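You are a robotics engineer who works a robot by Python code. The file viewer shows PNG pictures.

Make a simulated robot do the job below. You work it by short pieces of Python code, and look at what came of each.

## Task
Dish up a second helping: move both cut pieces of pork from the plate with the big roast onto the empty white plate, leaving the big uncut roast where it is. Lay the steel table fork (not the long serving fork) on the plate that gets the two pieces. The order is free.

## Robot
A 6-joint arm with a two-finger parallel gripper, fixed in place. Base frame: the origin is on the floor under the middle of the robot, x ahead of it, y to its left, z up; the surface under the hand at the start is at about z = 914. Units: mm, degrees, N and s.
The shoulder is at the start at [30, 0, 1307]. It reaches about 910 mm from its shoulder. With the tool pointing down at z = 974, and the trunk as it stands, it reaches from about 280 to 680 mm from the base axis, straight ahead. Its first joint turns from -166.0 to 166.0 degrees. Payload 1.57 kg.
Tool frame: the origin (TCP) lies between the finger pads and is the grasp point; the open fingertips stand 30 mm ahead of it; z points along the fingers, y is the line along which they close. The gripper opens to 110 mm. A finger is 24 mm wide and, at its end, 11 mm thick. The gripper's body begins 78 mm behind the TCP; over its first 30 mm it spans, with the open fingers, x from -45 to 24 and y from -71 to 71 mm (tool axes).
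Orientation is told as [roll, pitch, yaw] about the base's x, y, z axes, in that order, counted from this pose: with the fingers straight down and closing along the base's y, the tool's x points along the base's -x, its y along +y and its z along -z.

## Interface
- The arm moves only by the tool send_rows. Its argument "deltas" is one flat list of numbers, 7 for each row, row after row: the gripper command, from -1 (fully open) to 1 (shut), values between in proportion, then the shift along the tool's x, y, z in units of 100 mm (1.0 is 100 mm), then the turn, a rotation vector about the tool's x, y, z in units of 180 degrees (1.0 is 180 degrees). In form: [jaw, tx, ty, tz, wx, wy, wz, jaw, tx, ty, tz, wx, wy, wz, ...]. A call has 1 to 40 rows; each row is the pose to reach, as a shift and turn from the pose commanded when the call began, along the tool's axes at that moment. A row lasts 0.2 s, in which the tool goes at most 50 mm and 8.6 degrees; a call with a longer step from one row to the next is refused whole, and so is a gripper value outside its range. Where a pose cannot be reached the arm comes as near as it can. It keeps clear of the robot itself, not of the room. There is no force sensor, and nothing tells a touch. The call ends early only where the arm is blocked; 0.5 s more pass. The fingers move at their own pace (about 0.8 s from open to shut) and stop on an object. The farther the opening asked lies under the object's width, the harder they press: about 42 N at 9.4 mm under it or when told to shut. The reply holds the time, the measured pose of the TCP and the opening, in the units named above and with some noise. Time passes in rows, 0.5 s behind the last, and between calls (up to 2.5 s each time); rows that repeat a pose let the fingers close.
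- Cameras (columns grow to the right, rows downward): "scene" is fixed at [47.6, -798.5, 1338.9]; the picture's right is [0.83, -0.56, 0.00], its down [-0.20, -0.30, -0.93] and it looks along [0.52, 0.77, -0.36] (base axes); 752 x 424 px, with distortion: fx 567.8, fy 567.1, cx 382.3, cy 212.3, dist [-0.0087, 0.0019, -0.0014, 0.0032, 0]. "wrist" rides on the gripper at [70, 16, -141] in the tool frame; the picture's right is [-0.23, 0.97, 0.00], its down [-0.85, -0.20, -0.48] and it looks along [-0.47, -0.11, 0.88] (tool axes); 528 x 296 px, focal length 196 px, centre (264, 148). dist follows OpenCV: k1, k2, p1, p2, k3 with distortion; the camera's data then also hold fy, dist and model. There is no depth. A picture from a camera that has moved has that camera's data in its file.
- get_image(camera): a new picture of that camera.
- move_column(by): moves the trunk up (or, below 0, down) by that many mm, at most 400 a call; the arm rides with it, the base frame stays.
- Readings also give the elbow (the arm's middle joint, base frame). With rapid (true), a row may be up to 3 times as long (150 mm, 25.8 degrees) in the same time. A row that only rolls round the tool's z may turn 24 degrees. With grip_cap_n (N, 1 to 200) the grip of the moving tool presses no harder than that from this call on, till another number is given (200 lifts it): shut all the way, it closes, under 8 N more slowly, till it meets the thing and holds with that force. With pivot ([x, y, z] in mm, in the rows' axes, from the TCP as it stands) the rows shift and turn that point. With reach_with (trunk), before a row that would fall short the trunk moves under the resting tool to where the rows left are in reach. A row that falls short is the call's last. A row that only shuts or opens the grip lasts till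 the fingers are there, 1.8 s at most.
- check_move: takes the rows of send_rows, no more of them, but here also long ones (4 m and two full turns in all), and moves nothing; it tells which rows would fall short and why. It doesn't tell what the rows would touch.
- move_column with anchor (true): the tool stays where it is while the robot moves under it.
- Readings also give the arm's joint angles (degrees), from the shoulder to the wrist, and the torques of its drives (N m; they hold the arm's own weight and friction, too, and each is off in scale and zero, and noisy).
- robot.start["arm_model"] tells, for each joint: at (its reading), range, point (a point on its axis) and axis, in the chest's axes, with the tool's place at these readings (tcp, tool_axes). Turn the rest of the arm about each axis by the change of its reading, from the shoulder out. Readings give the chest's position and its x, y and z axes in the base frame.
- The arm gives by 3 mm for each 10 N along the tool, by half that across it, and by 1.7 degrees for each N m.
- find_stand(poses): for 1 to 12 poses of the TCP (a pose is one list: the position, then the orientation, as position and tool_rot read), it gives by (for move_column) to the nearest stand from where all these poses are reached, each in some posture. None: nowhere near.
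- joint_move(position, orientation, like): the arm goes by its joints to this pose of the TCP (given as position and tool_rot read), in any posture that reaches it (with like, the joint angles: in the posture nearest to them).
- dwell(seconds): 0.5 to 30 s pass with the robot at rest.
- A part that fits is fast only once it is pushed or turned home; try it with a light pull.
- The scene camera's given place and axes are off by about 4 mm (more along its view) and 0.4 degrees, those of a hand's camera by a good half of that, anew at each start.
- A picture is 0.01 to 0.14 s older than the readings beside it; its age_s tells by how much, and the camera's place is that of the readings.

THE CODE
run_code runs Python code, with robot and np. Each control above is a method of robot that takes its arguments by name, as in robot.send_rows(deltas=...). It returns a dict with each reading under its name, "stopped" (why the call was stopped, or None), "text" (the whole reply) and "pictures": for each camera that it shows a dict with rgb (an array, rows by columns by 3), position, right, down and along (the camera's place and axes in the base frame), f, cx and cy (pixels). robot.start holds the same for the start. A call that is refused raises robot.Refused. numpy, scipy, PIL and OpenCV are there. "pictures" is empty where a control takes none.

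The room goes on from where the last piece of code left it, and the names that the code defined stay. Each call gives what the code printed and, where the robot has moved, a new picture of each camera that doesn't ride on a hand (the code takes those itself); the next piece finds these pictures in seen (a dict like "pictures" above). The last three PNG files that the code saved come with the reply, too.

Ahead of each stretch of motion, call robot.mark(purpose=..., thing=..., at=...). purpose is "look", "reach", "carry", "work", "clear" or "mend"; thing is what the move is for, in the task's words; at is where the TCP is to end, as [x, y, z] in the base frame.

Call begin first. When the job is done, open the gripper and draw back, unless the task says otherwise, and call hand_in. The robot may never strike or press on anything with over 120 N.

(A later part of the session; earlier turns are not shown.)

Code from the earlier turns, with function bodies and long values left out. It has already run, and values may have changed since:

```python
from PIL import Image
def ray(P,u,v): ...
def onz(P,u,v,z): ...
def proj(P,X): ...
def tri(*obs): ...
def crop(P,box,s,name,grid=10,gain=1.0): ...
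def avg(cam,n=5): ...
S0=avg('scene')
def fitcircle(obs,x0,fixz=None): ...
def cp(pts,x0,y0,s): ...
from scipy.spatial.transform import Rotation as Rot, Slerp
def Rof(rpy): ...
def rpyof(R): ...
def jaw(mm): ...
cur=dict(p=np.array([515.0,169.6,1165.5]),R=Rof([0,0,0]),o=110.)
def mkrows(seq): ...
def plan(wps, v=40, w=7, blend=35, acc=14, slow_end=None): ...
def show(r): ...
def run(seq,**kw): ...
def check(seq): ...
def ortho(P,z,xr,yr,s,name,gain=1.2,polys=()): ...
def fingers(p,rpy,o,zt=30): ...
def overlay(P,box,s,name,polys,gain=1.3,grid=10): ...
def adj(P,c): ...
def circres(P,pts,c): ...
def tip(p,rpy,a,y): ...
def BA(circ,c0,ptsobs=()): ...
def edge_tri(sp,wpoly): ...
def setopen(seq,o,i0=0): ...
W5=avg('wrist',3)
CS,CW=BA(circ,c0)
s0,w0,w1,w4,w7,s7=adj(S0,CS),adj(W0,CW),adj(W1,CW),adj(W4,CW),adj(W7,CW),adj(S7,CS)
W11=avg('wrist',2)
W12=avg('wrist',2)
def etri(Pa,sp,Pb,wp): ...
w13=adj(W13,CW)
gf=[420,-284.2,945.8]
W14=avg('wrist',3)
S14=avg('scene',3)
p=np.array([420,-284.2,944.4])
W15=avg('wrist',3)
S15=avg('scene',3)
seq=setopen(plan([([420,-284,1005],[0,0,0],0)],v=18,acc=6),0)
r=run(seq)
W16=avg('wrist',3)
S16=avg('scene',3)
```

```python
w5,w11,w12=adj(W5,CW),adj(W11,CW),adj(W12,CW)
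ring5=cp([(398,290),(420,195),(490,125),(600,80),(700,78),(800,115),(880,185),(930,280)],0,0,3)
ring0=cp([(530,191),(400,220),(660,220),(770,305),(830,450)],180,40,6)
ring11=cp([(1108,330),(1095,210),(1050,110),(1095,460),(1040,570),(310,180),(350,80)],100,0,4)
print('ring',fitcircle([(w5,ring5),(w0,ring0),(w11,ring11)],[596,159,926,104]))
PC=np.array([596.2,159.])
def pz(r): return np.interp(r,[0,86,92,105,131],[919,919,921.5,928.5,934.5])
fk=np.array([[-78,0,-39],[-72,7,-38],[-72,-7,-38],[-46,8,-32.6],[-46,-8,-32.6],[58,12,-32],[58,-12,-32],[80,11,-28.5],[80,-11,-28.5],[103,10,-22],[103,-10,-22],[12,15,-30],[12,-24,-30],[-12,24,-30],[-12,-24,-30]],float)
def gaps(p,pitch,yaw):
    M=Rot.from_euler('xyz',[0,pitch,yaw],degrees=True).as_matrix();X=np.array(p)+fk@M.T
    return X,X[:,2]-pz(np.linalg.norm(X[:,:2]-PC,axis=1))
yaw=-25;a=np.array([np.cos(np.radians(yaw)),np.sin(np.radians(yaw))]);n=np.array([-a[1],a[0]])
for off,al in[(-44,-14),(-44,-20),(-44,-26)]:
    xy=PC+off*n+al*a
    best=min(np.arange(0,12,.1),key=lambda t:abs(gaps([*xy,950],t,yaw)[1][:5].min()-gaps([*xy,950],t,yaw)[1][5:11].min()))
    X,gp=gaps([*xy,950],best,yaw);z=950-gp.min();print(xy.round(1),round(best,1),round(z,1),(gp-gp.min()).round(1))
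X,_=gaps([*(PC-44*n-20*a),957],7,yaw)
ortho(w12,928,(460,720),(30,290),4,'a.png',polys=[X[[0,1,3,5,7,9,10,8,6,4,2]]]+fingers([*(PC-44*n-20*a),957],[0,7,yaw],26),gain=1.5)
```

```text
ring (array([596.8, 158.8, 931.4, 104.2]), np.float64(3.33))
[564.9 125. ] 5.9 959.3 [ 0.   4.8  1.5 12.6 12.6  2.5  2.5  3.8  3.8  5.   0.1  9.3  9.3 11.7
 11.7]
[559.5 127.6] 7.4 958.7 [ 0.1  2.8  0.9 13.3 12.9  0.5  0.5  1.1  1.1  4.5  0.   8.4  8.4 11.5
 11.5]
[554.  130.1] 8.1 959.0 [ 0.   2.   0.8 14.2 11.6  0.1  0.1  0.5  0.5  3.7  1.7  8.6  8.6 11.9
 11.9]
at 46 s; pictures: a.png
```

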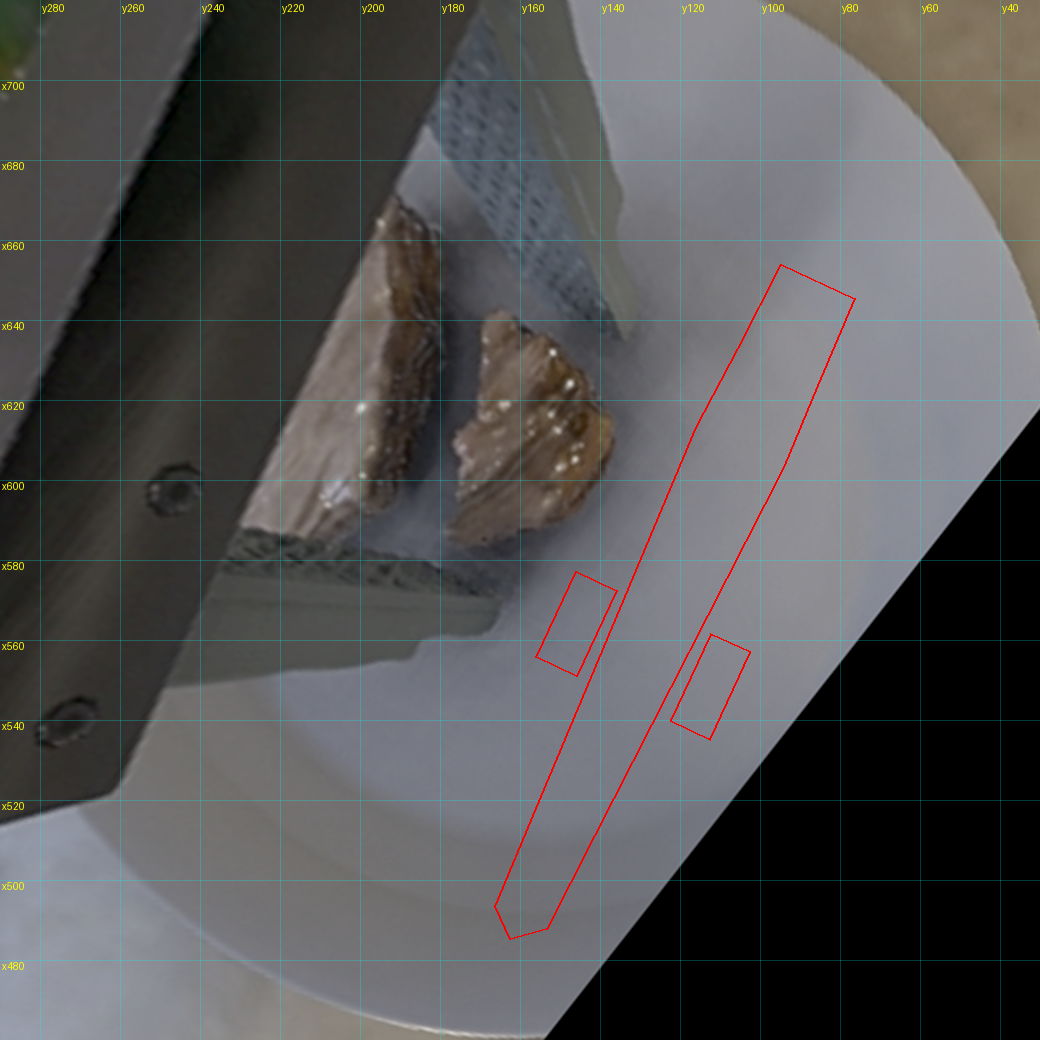

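```python
seq=setopen(plan([([428,-255,1062],[0,0,-2],0),([490,-70,1078],[0,4,-14],0),([550,105,1045],[0,8,-24],0),([557.5,128,988],[0,8,-25],0)],v=38,w=7,blend=35,acc=9,slow_end=7),0)
check(seq)
r=run(seq);T17=(r['position'],r['tool_rot'])
W17=avg('wrist',3);S17=avg('scene',3)
crop(W17,(110,0,440,200),4,'a.png',20,1.3)
Xf=np.array(T17[0])+fk@Rot.from_euler('xyz',T17[1],degrees=True).as_matrix().T
overlay(adj(S17,CS),(260,150,440,250),7,'b.png',[Xf[[0,1,3,5,7,9,10,8,6,4,2]]],grid=20)
```

```text
18 every row is in reach
{'stopped': None, 't': 49.7, 'position': [555.6, 128.1, 988.3], 'tool_rot': [-0.2, 8.1, -25.1], 'opening': 9.2, 'joint angles': [-11.6, 62.9, 0.0, 72.9, -9.9, 59.5, 16.6], 'joint torques': [0.11, -22.93, -1.39, -4.92, 0.27, -0.04, -0.18], 'chest position': [-0.4, 0.3, 1306.3]}
err [-1.9  0.1  0.3]
at 50 s; pictures: scene, a.png, b.png
```

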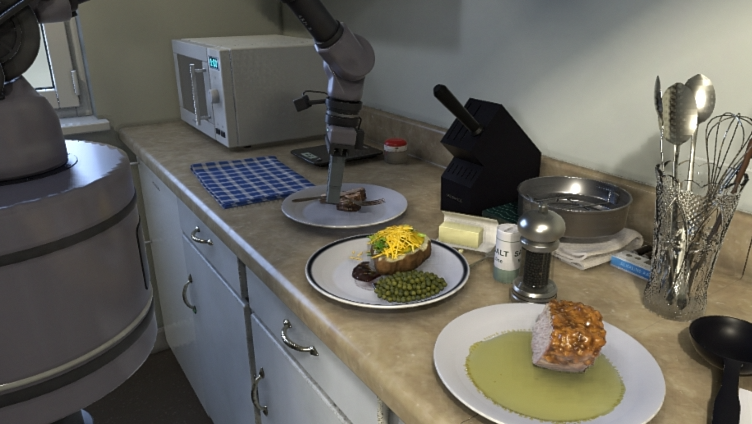

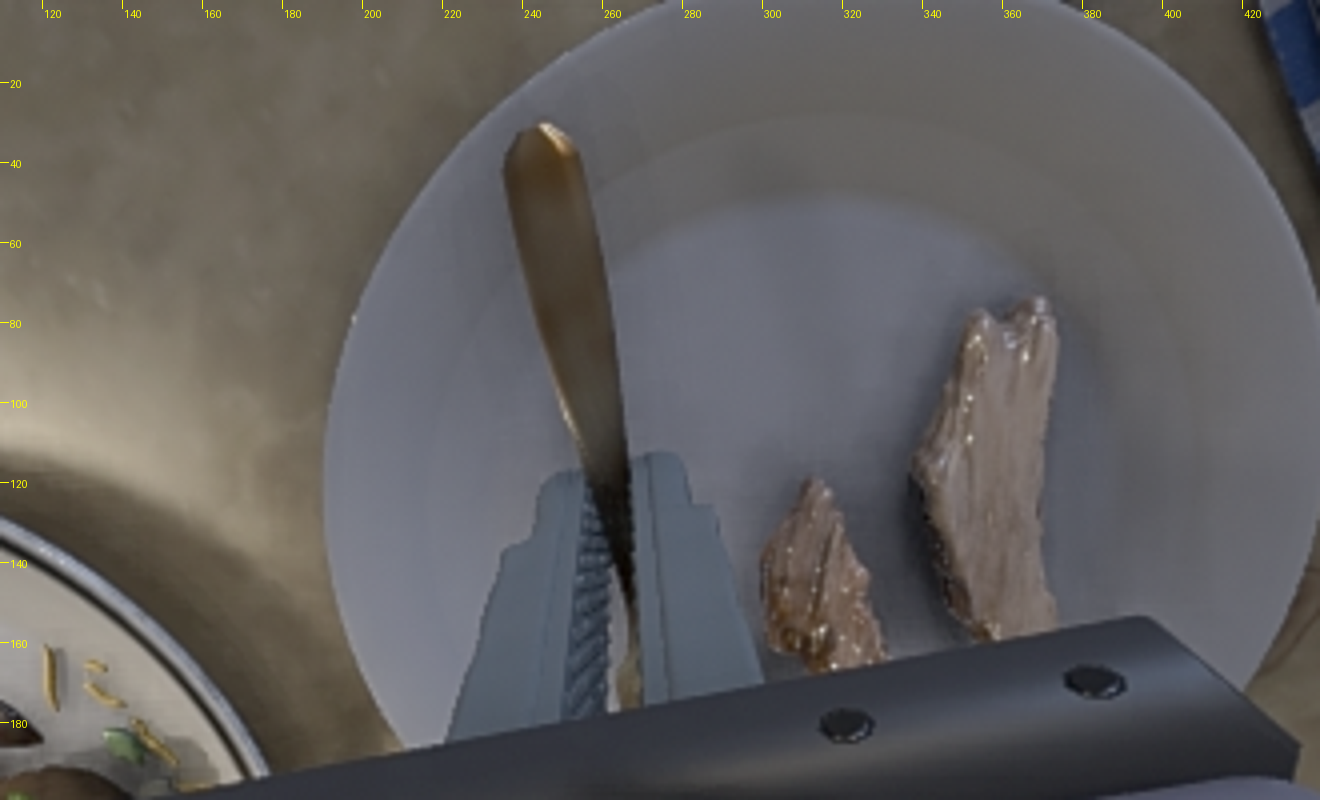

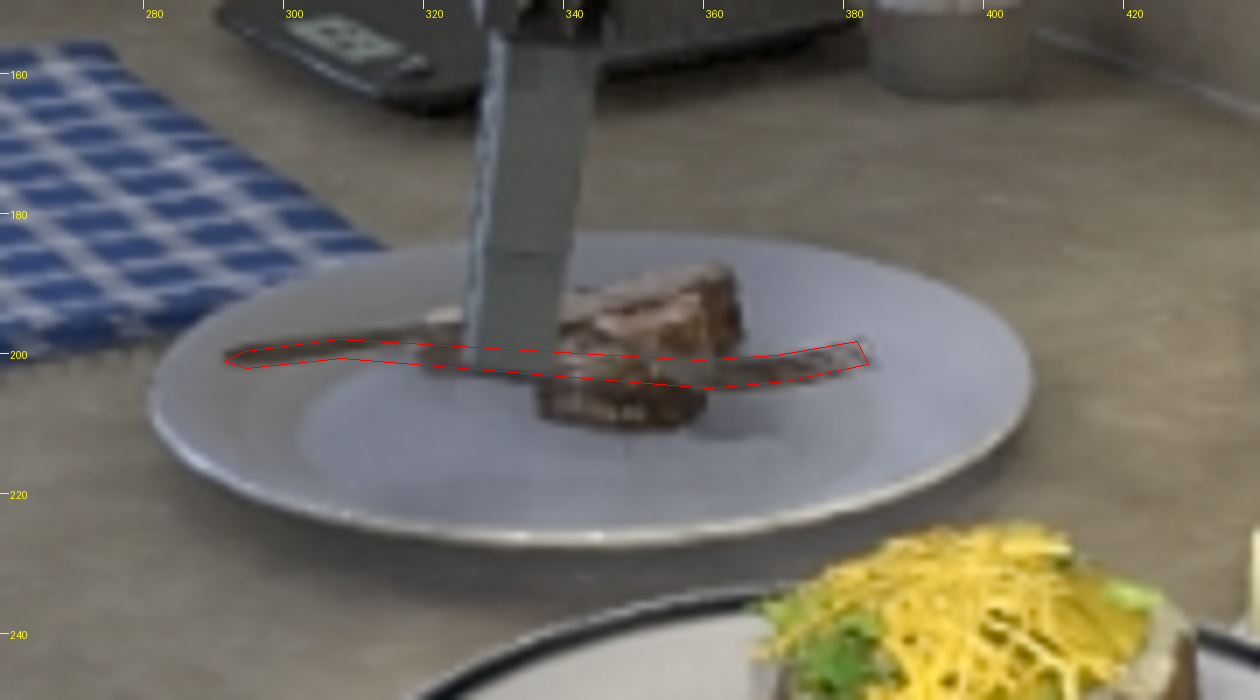

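```python
seq=setopen(plan([([558.5,127.7,958.8],[0,8,-25],0)],v=13,acc=7,slow_end=2.5),0)
r=run(seq)
robot.mark(purpose='clear',thing='steel table fork',at=[520,130,1100])
r=run([(cur['p'],cur['R'],28)])
W18=avg('wrist',3);S18=avg('scene',3)
crop(W18,(110,0,440,200),4,'a.png',20,1.3)
crop(S18,(260,150,440,250),7,'b.png',20,1.3)
```

```text
{'stopped': None, 't': 51.0, 'position': [559.2, 128.9, 958.8], 'tool_rot': [-0.1, 8.1, -25.1], 'opening': 9.2, 'joint angles': [-11.5, 66.8, 0.0, 70.7, -9.2, 57.4, 16.9], 'joint torques': [0.28, -23.26, -1.42, -4.71, 0.28, -0.1, -0.11], 'chest position': [-0.5, 0.2, 1306.3]}
err [0.7 1.2 0. ]
{'stopped': None, 't': 51.8, 'position': [559.2, 128.9, 958.8], 'tool_rot': [-0.1, 8.0, -25.1], 'opening': 28.2, 'joint angles': [-11.5, 66.8, 0.0, 70.8, -9.2, 57.3, 16.9], 'joint torques': [0.2, -22.51, -1.27, -4.43, 0.22, -0.05, -0.18], 'chest position': [-0.5, 0.2, 1306.3]}
err [0.7 1.2 0. ]
at 52 s; pictures: scene, a.png, b.png
```

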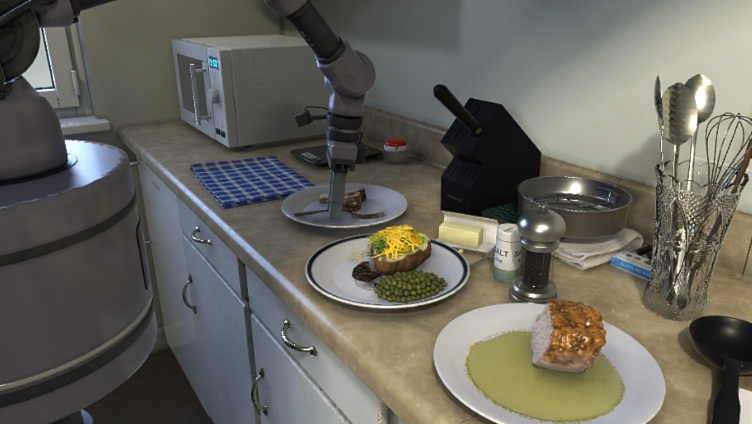

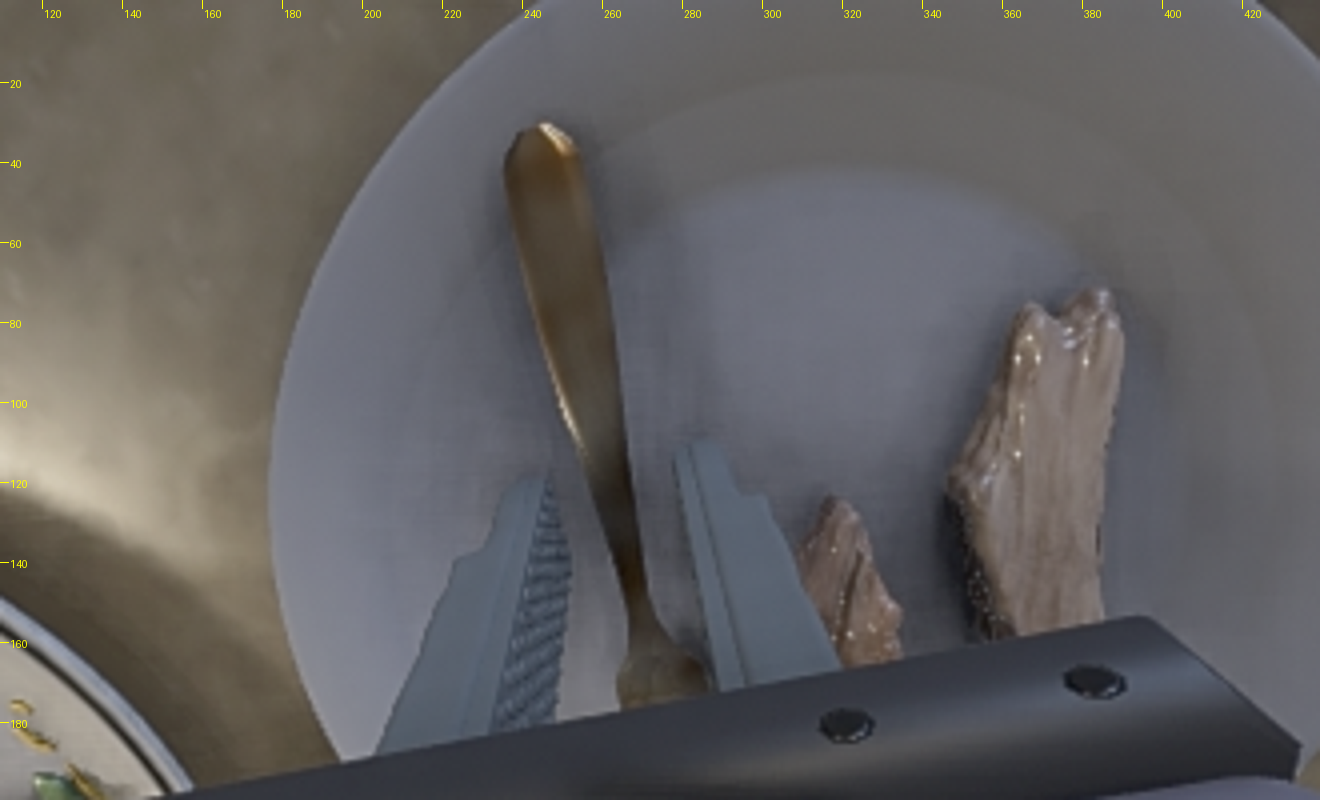

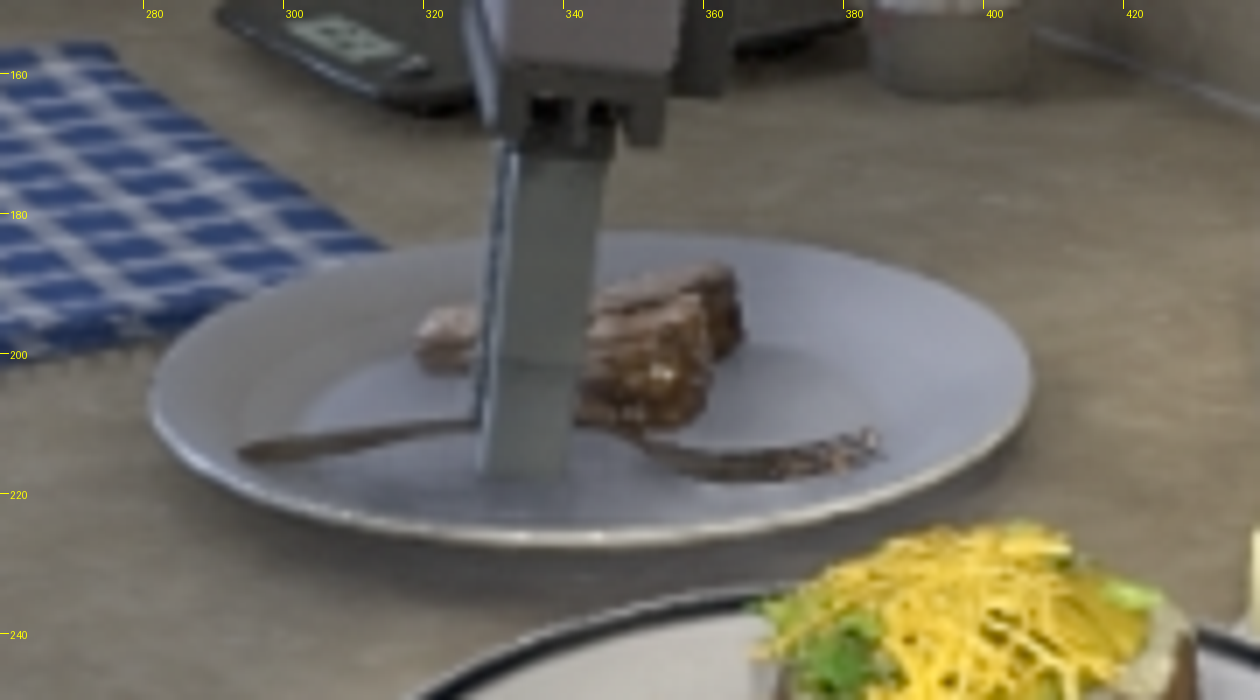

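```python
robot.mark(purpose='clear',thing='steel table fork',at=[535,140,1130])
seq=plan([([561,127,1020],[0,8,-25],28),([535,140,1130],[0,0,-20],28)],v=36,blend=25,acc=10)
i0=next(i for i,s in enumerate(seq) if s[0][2]>1020)
r=run(setopen(seq,110,i0))
W19=avg('wrist',4);S19=avg('scene',5)
crop(W19,(0,0,528,296),3,'a.png',0,1.3)
crop(S19,(250,150,690,424),3,'b.png',0,1.1)
d=np.abs(S19['rgb'].astype(int)-S0['rgb'].astype(int)).max(2)
Image.fromarray(np.clip(d*4,0,255).astype(np.uint8)).resize((1504,848)).save('c.png')
```

```text
{'stopped': None, 't': 53.9, 'position': [535.1, 140.5, 1130.2], 'tool_rot': [0.0, 0.0, -20.3], 'opening': 109.1, 'joint angles': [-15.5, 41.1, 0.0, 87.2, -16.1, 60.4, 19.4], 'joint torques': [0.15, -19.35, -1.13, -5.29, 0.2, -0.27, -0.11], 'chest position': [-0.4, 0.2, 1306.3]}
err [0.1 0.5 0.2]
at 54 s; pictures: scene, a.png, b.png, c.png
```

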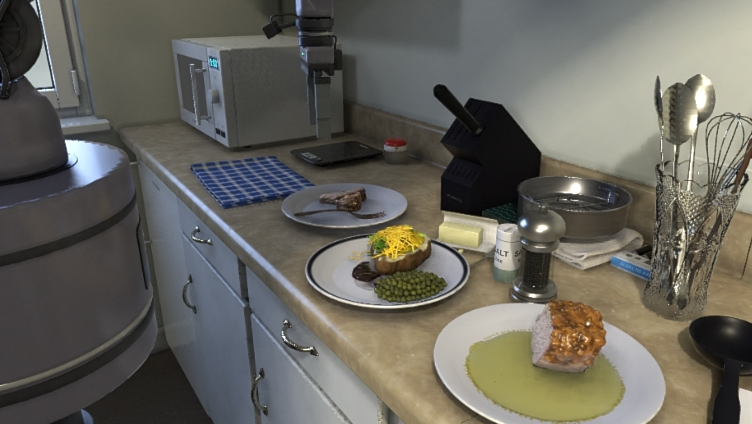

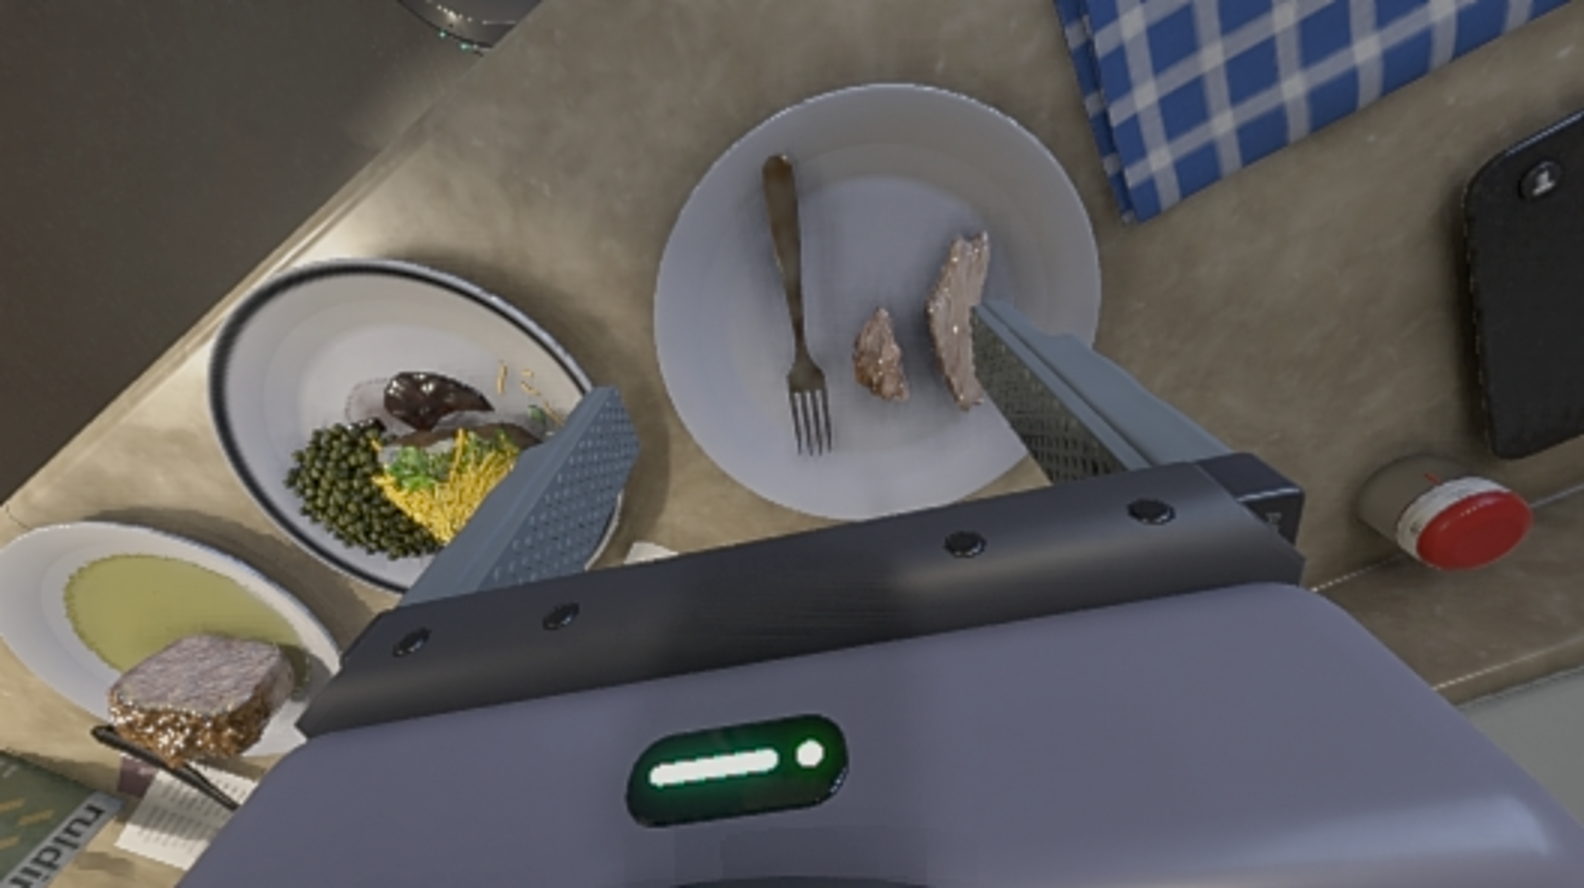

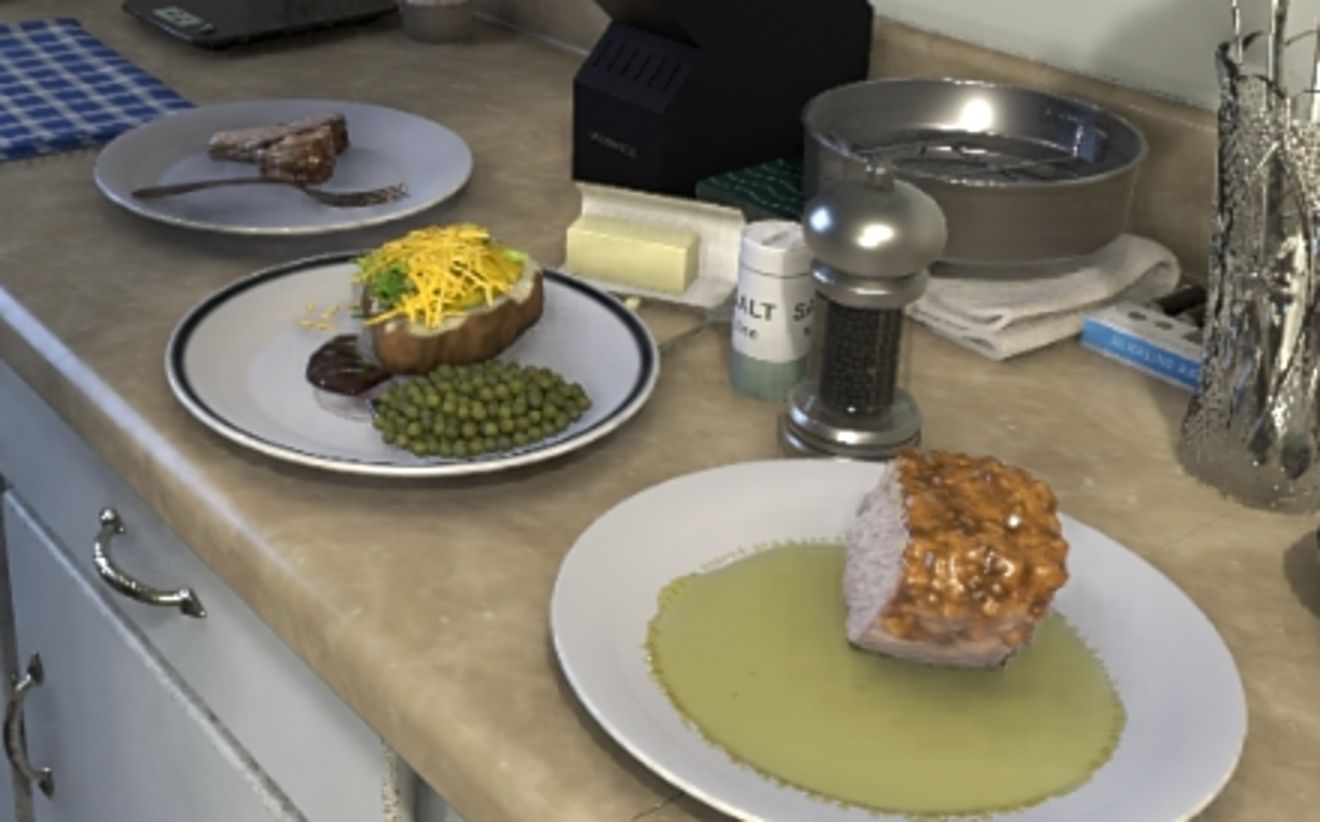

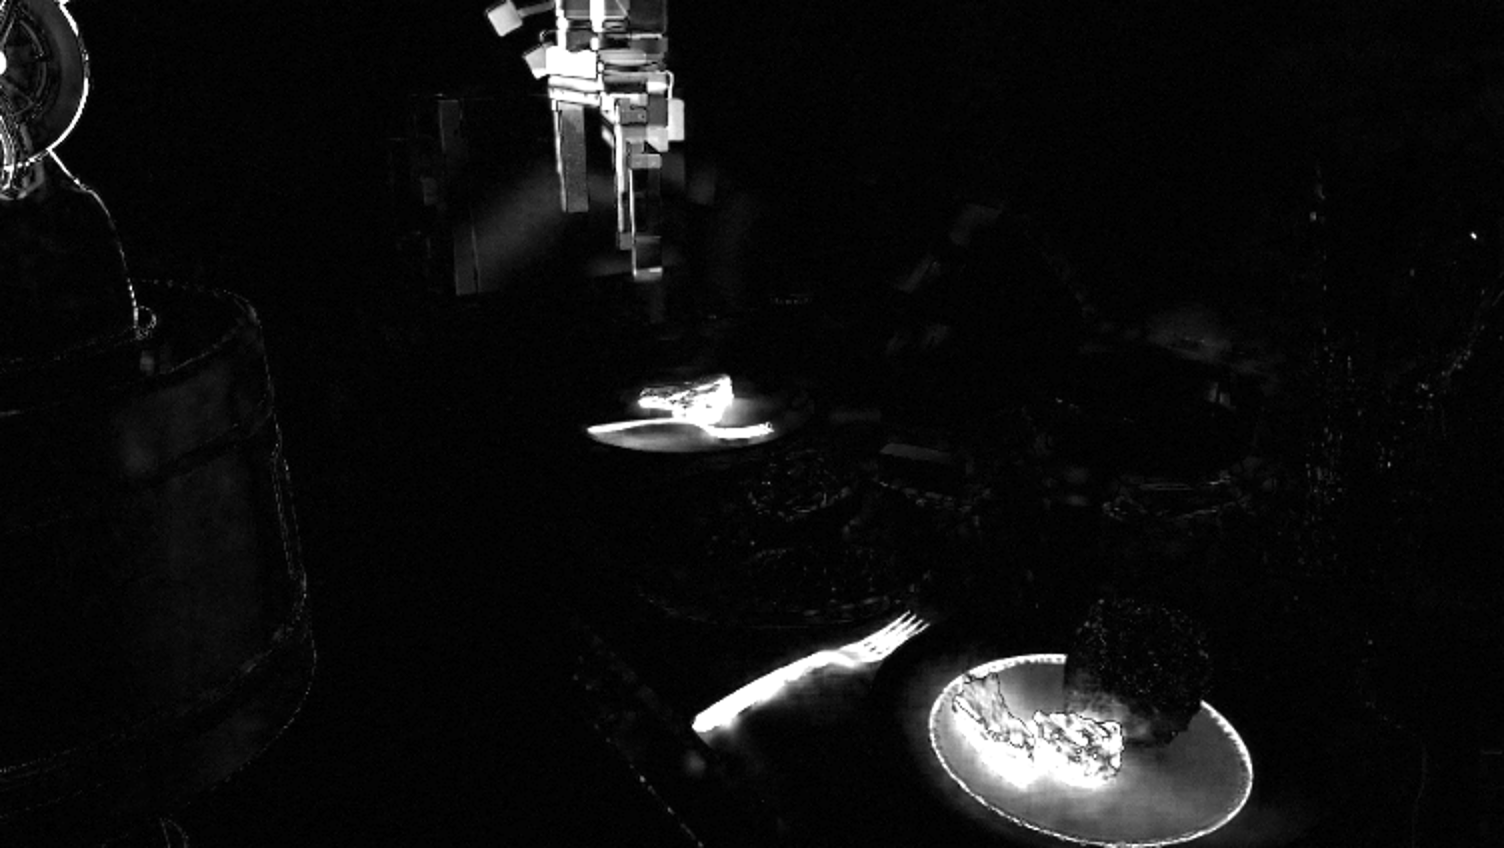

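Request:
hand_in()

```text
Handed in.
```

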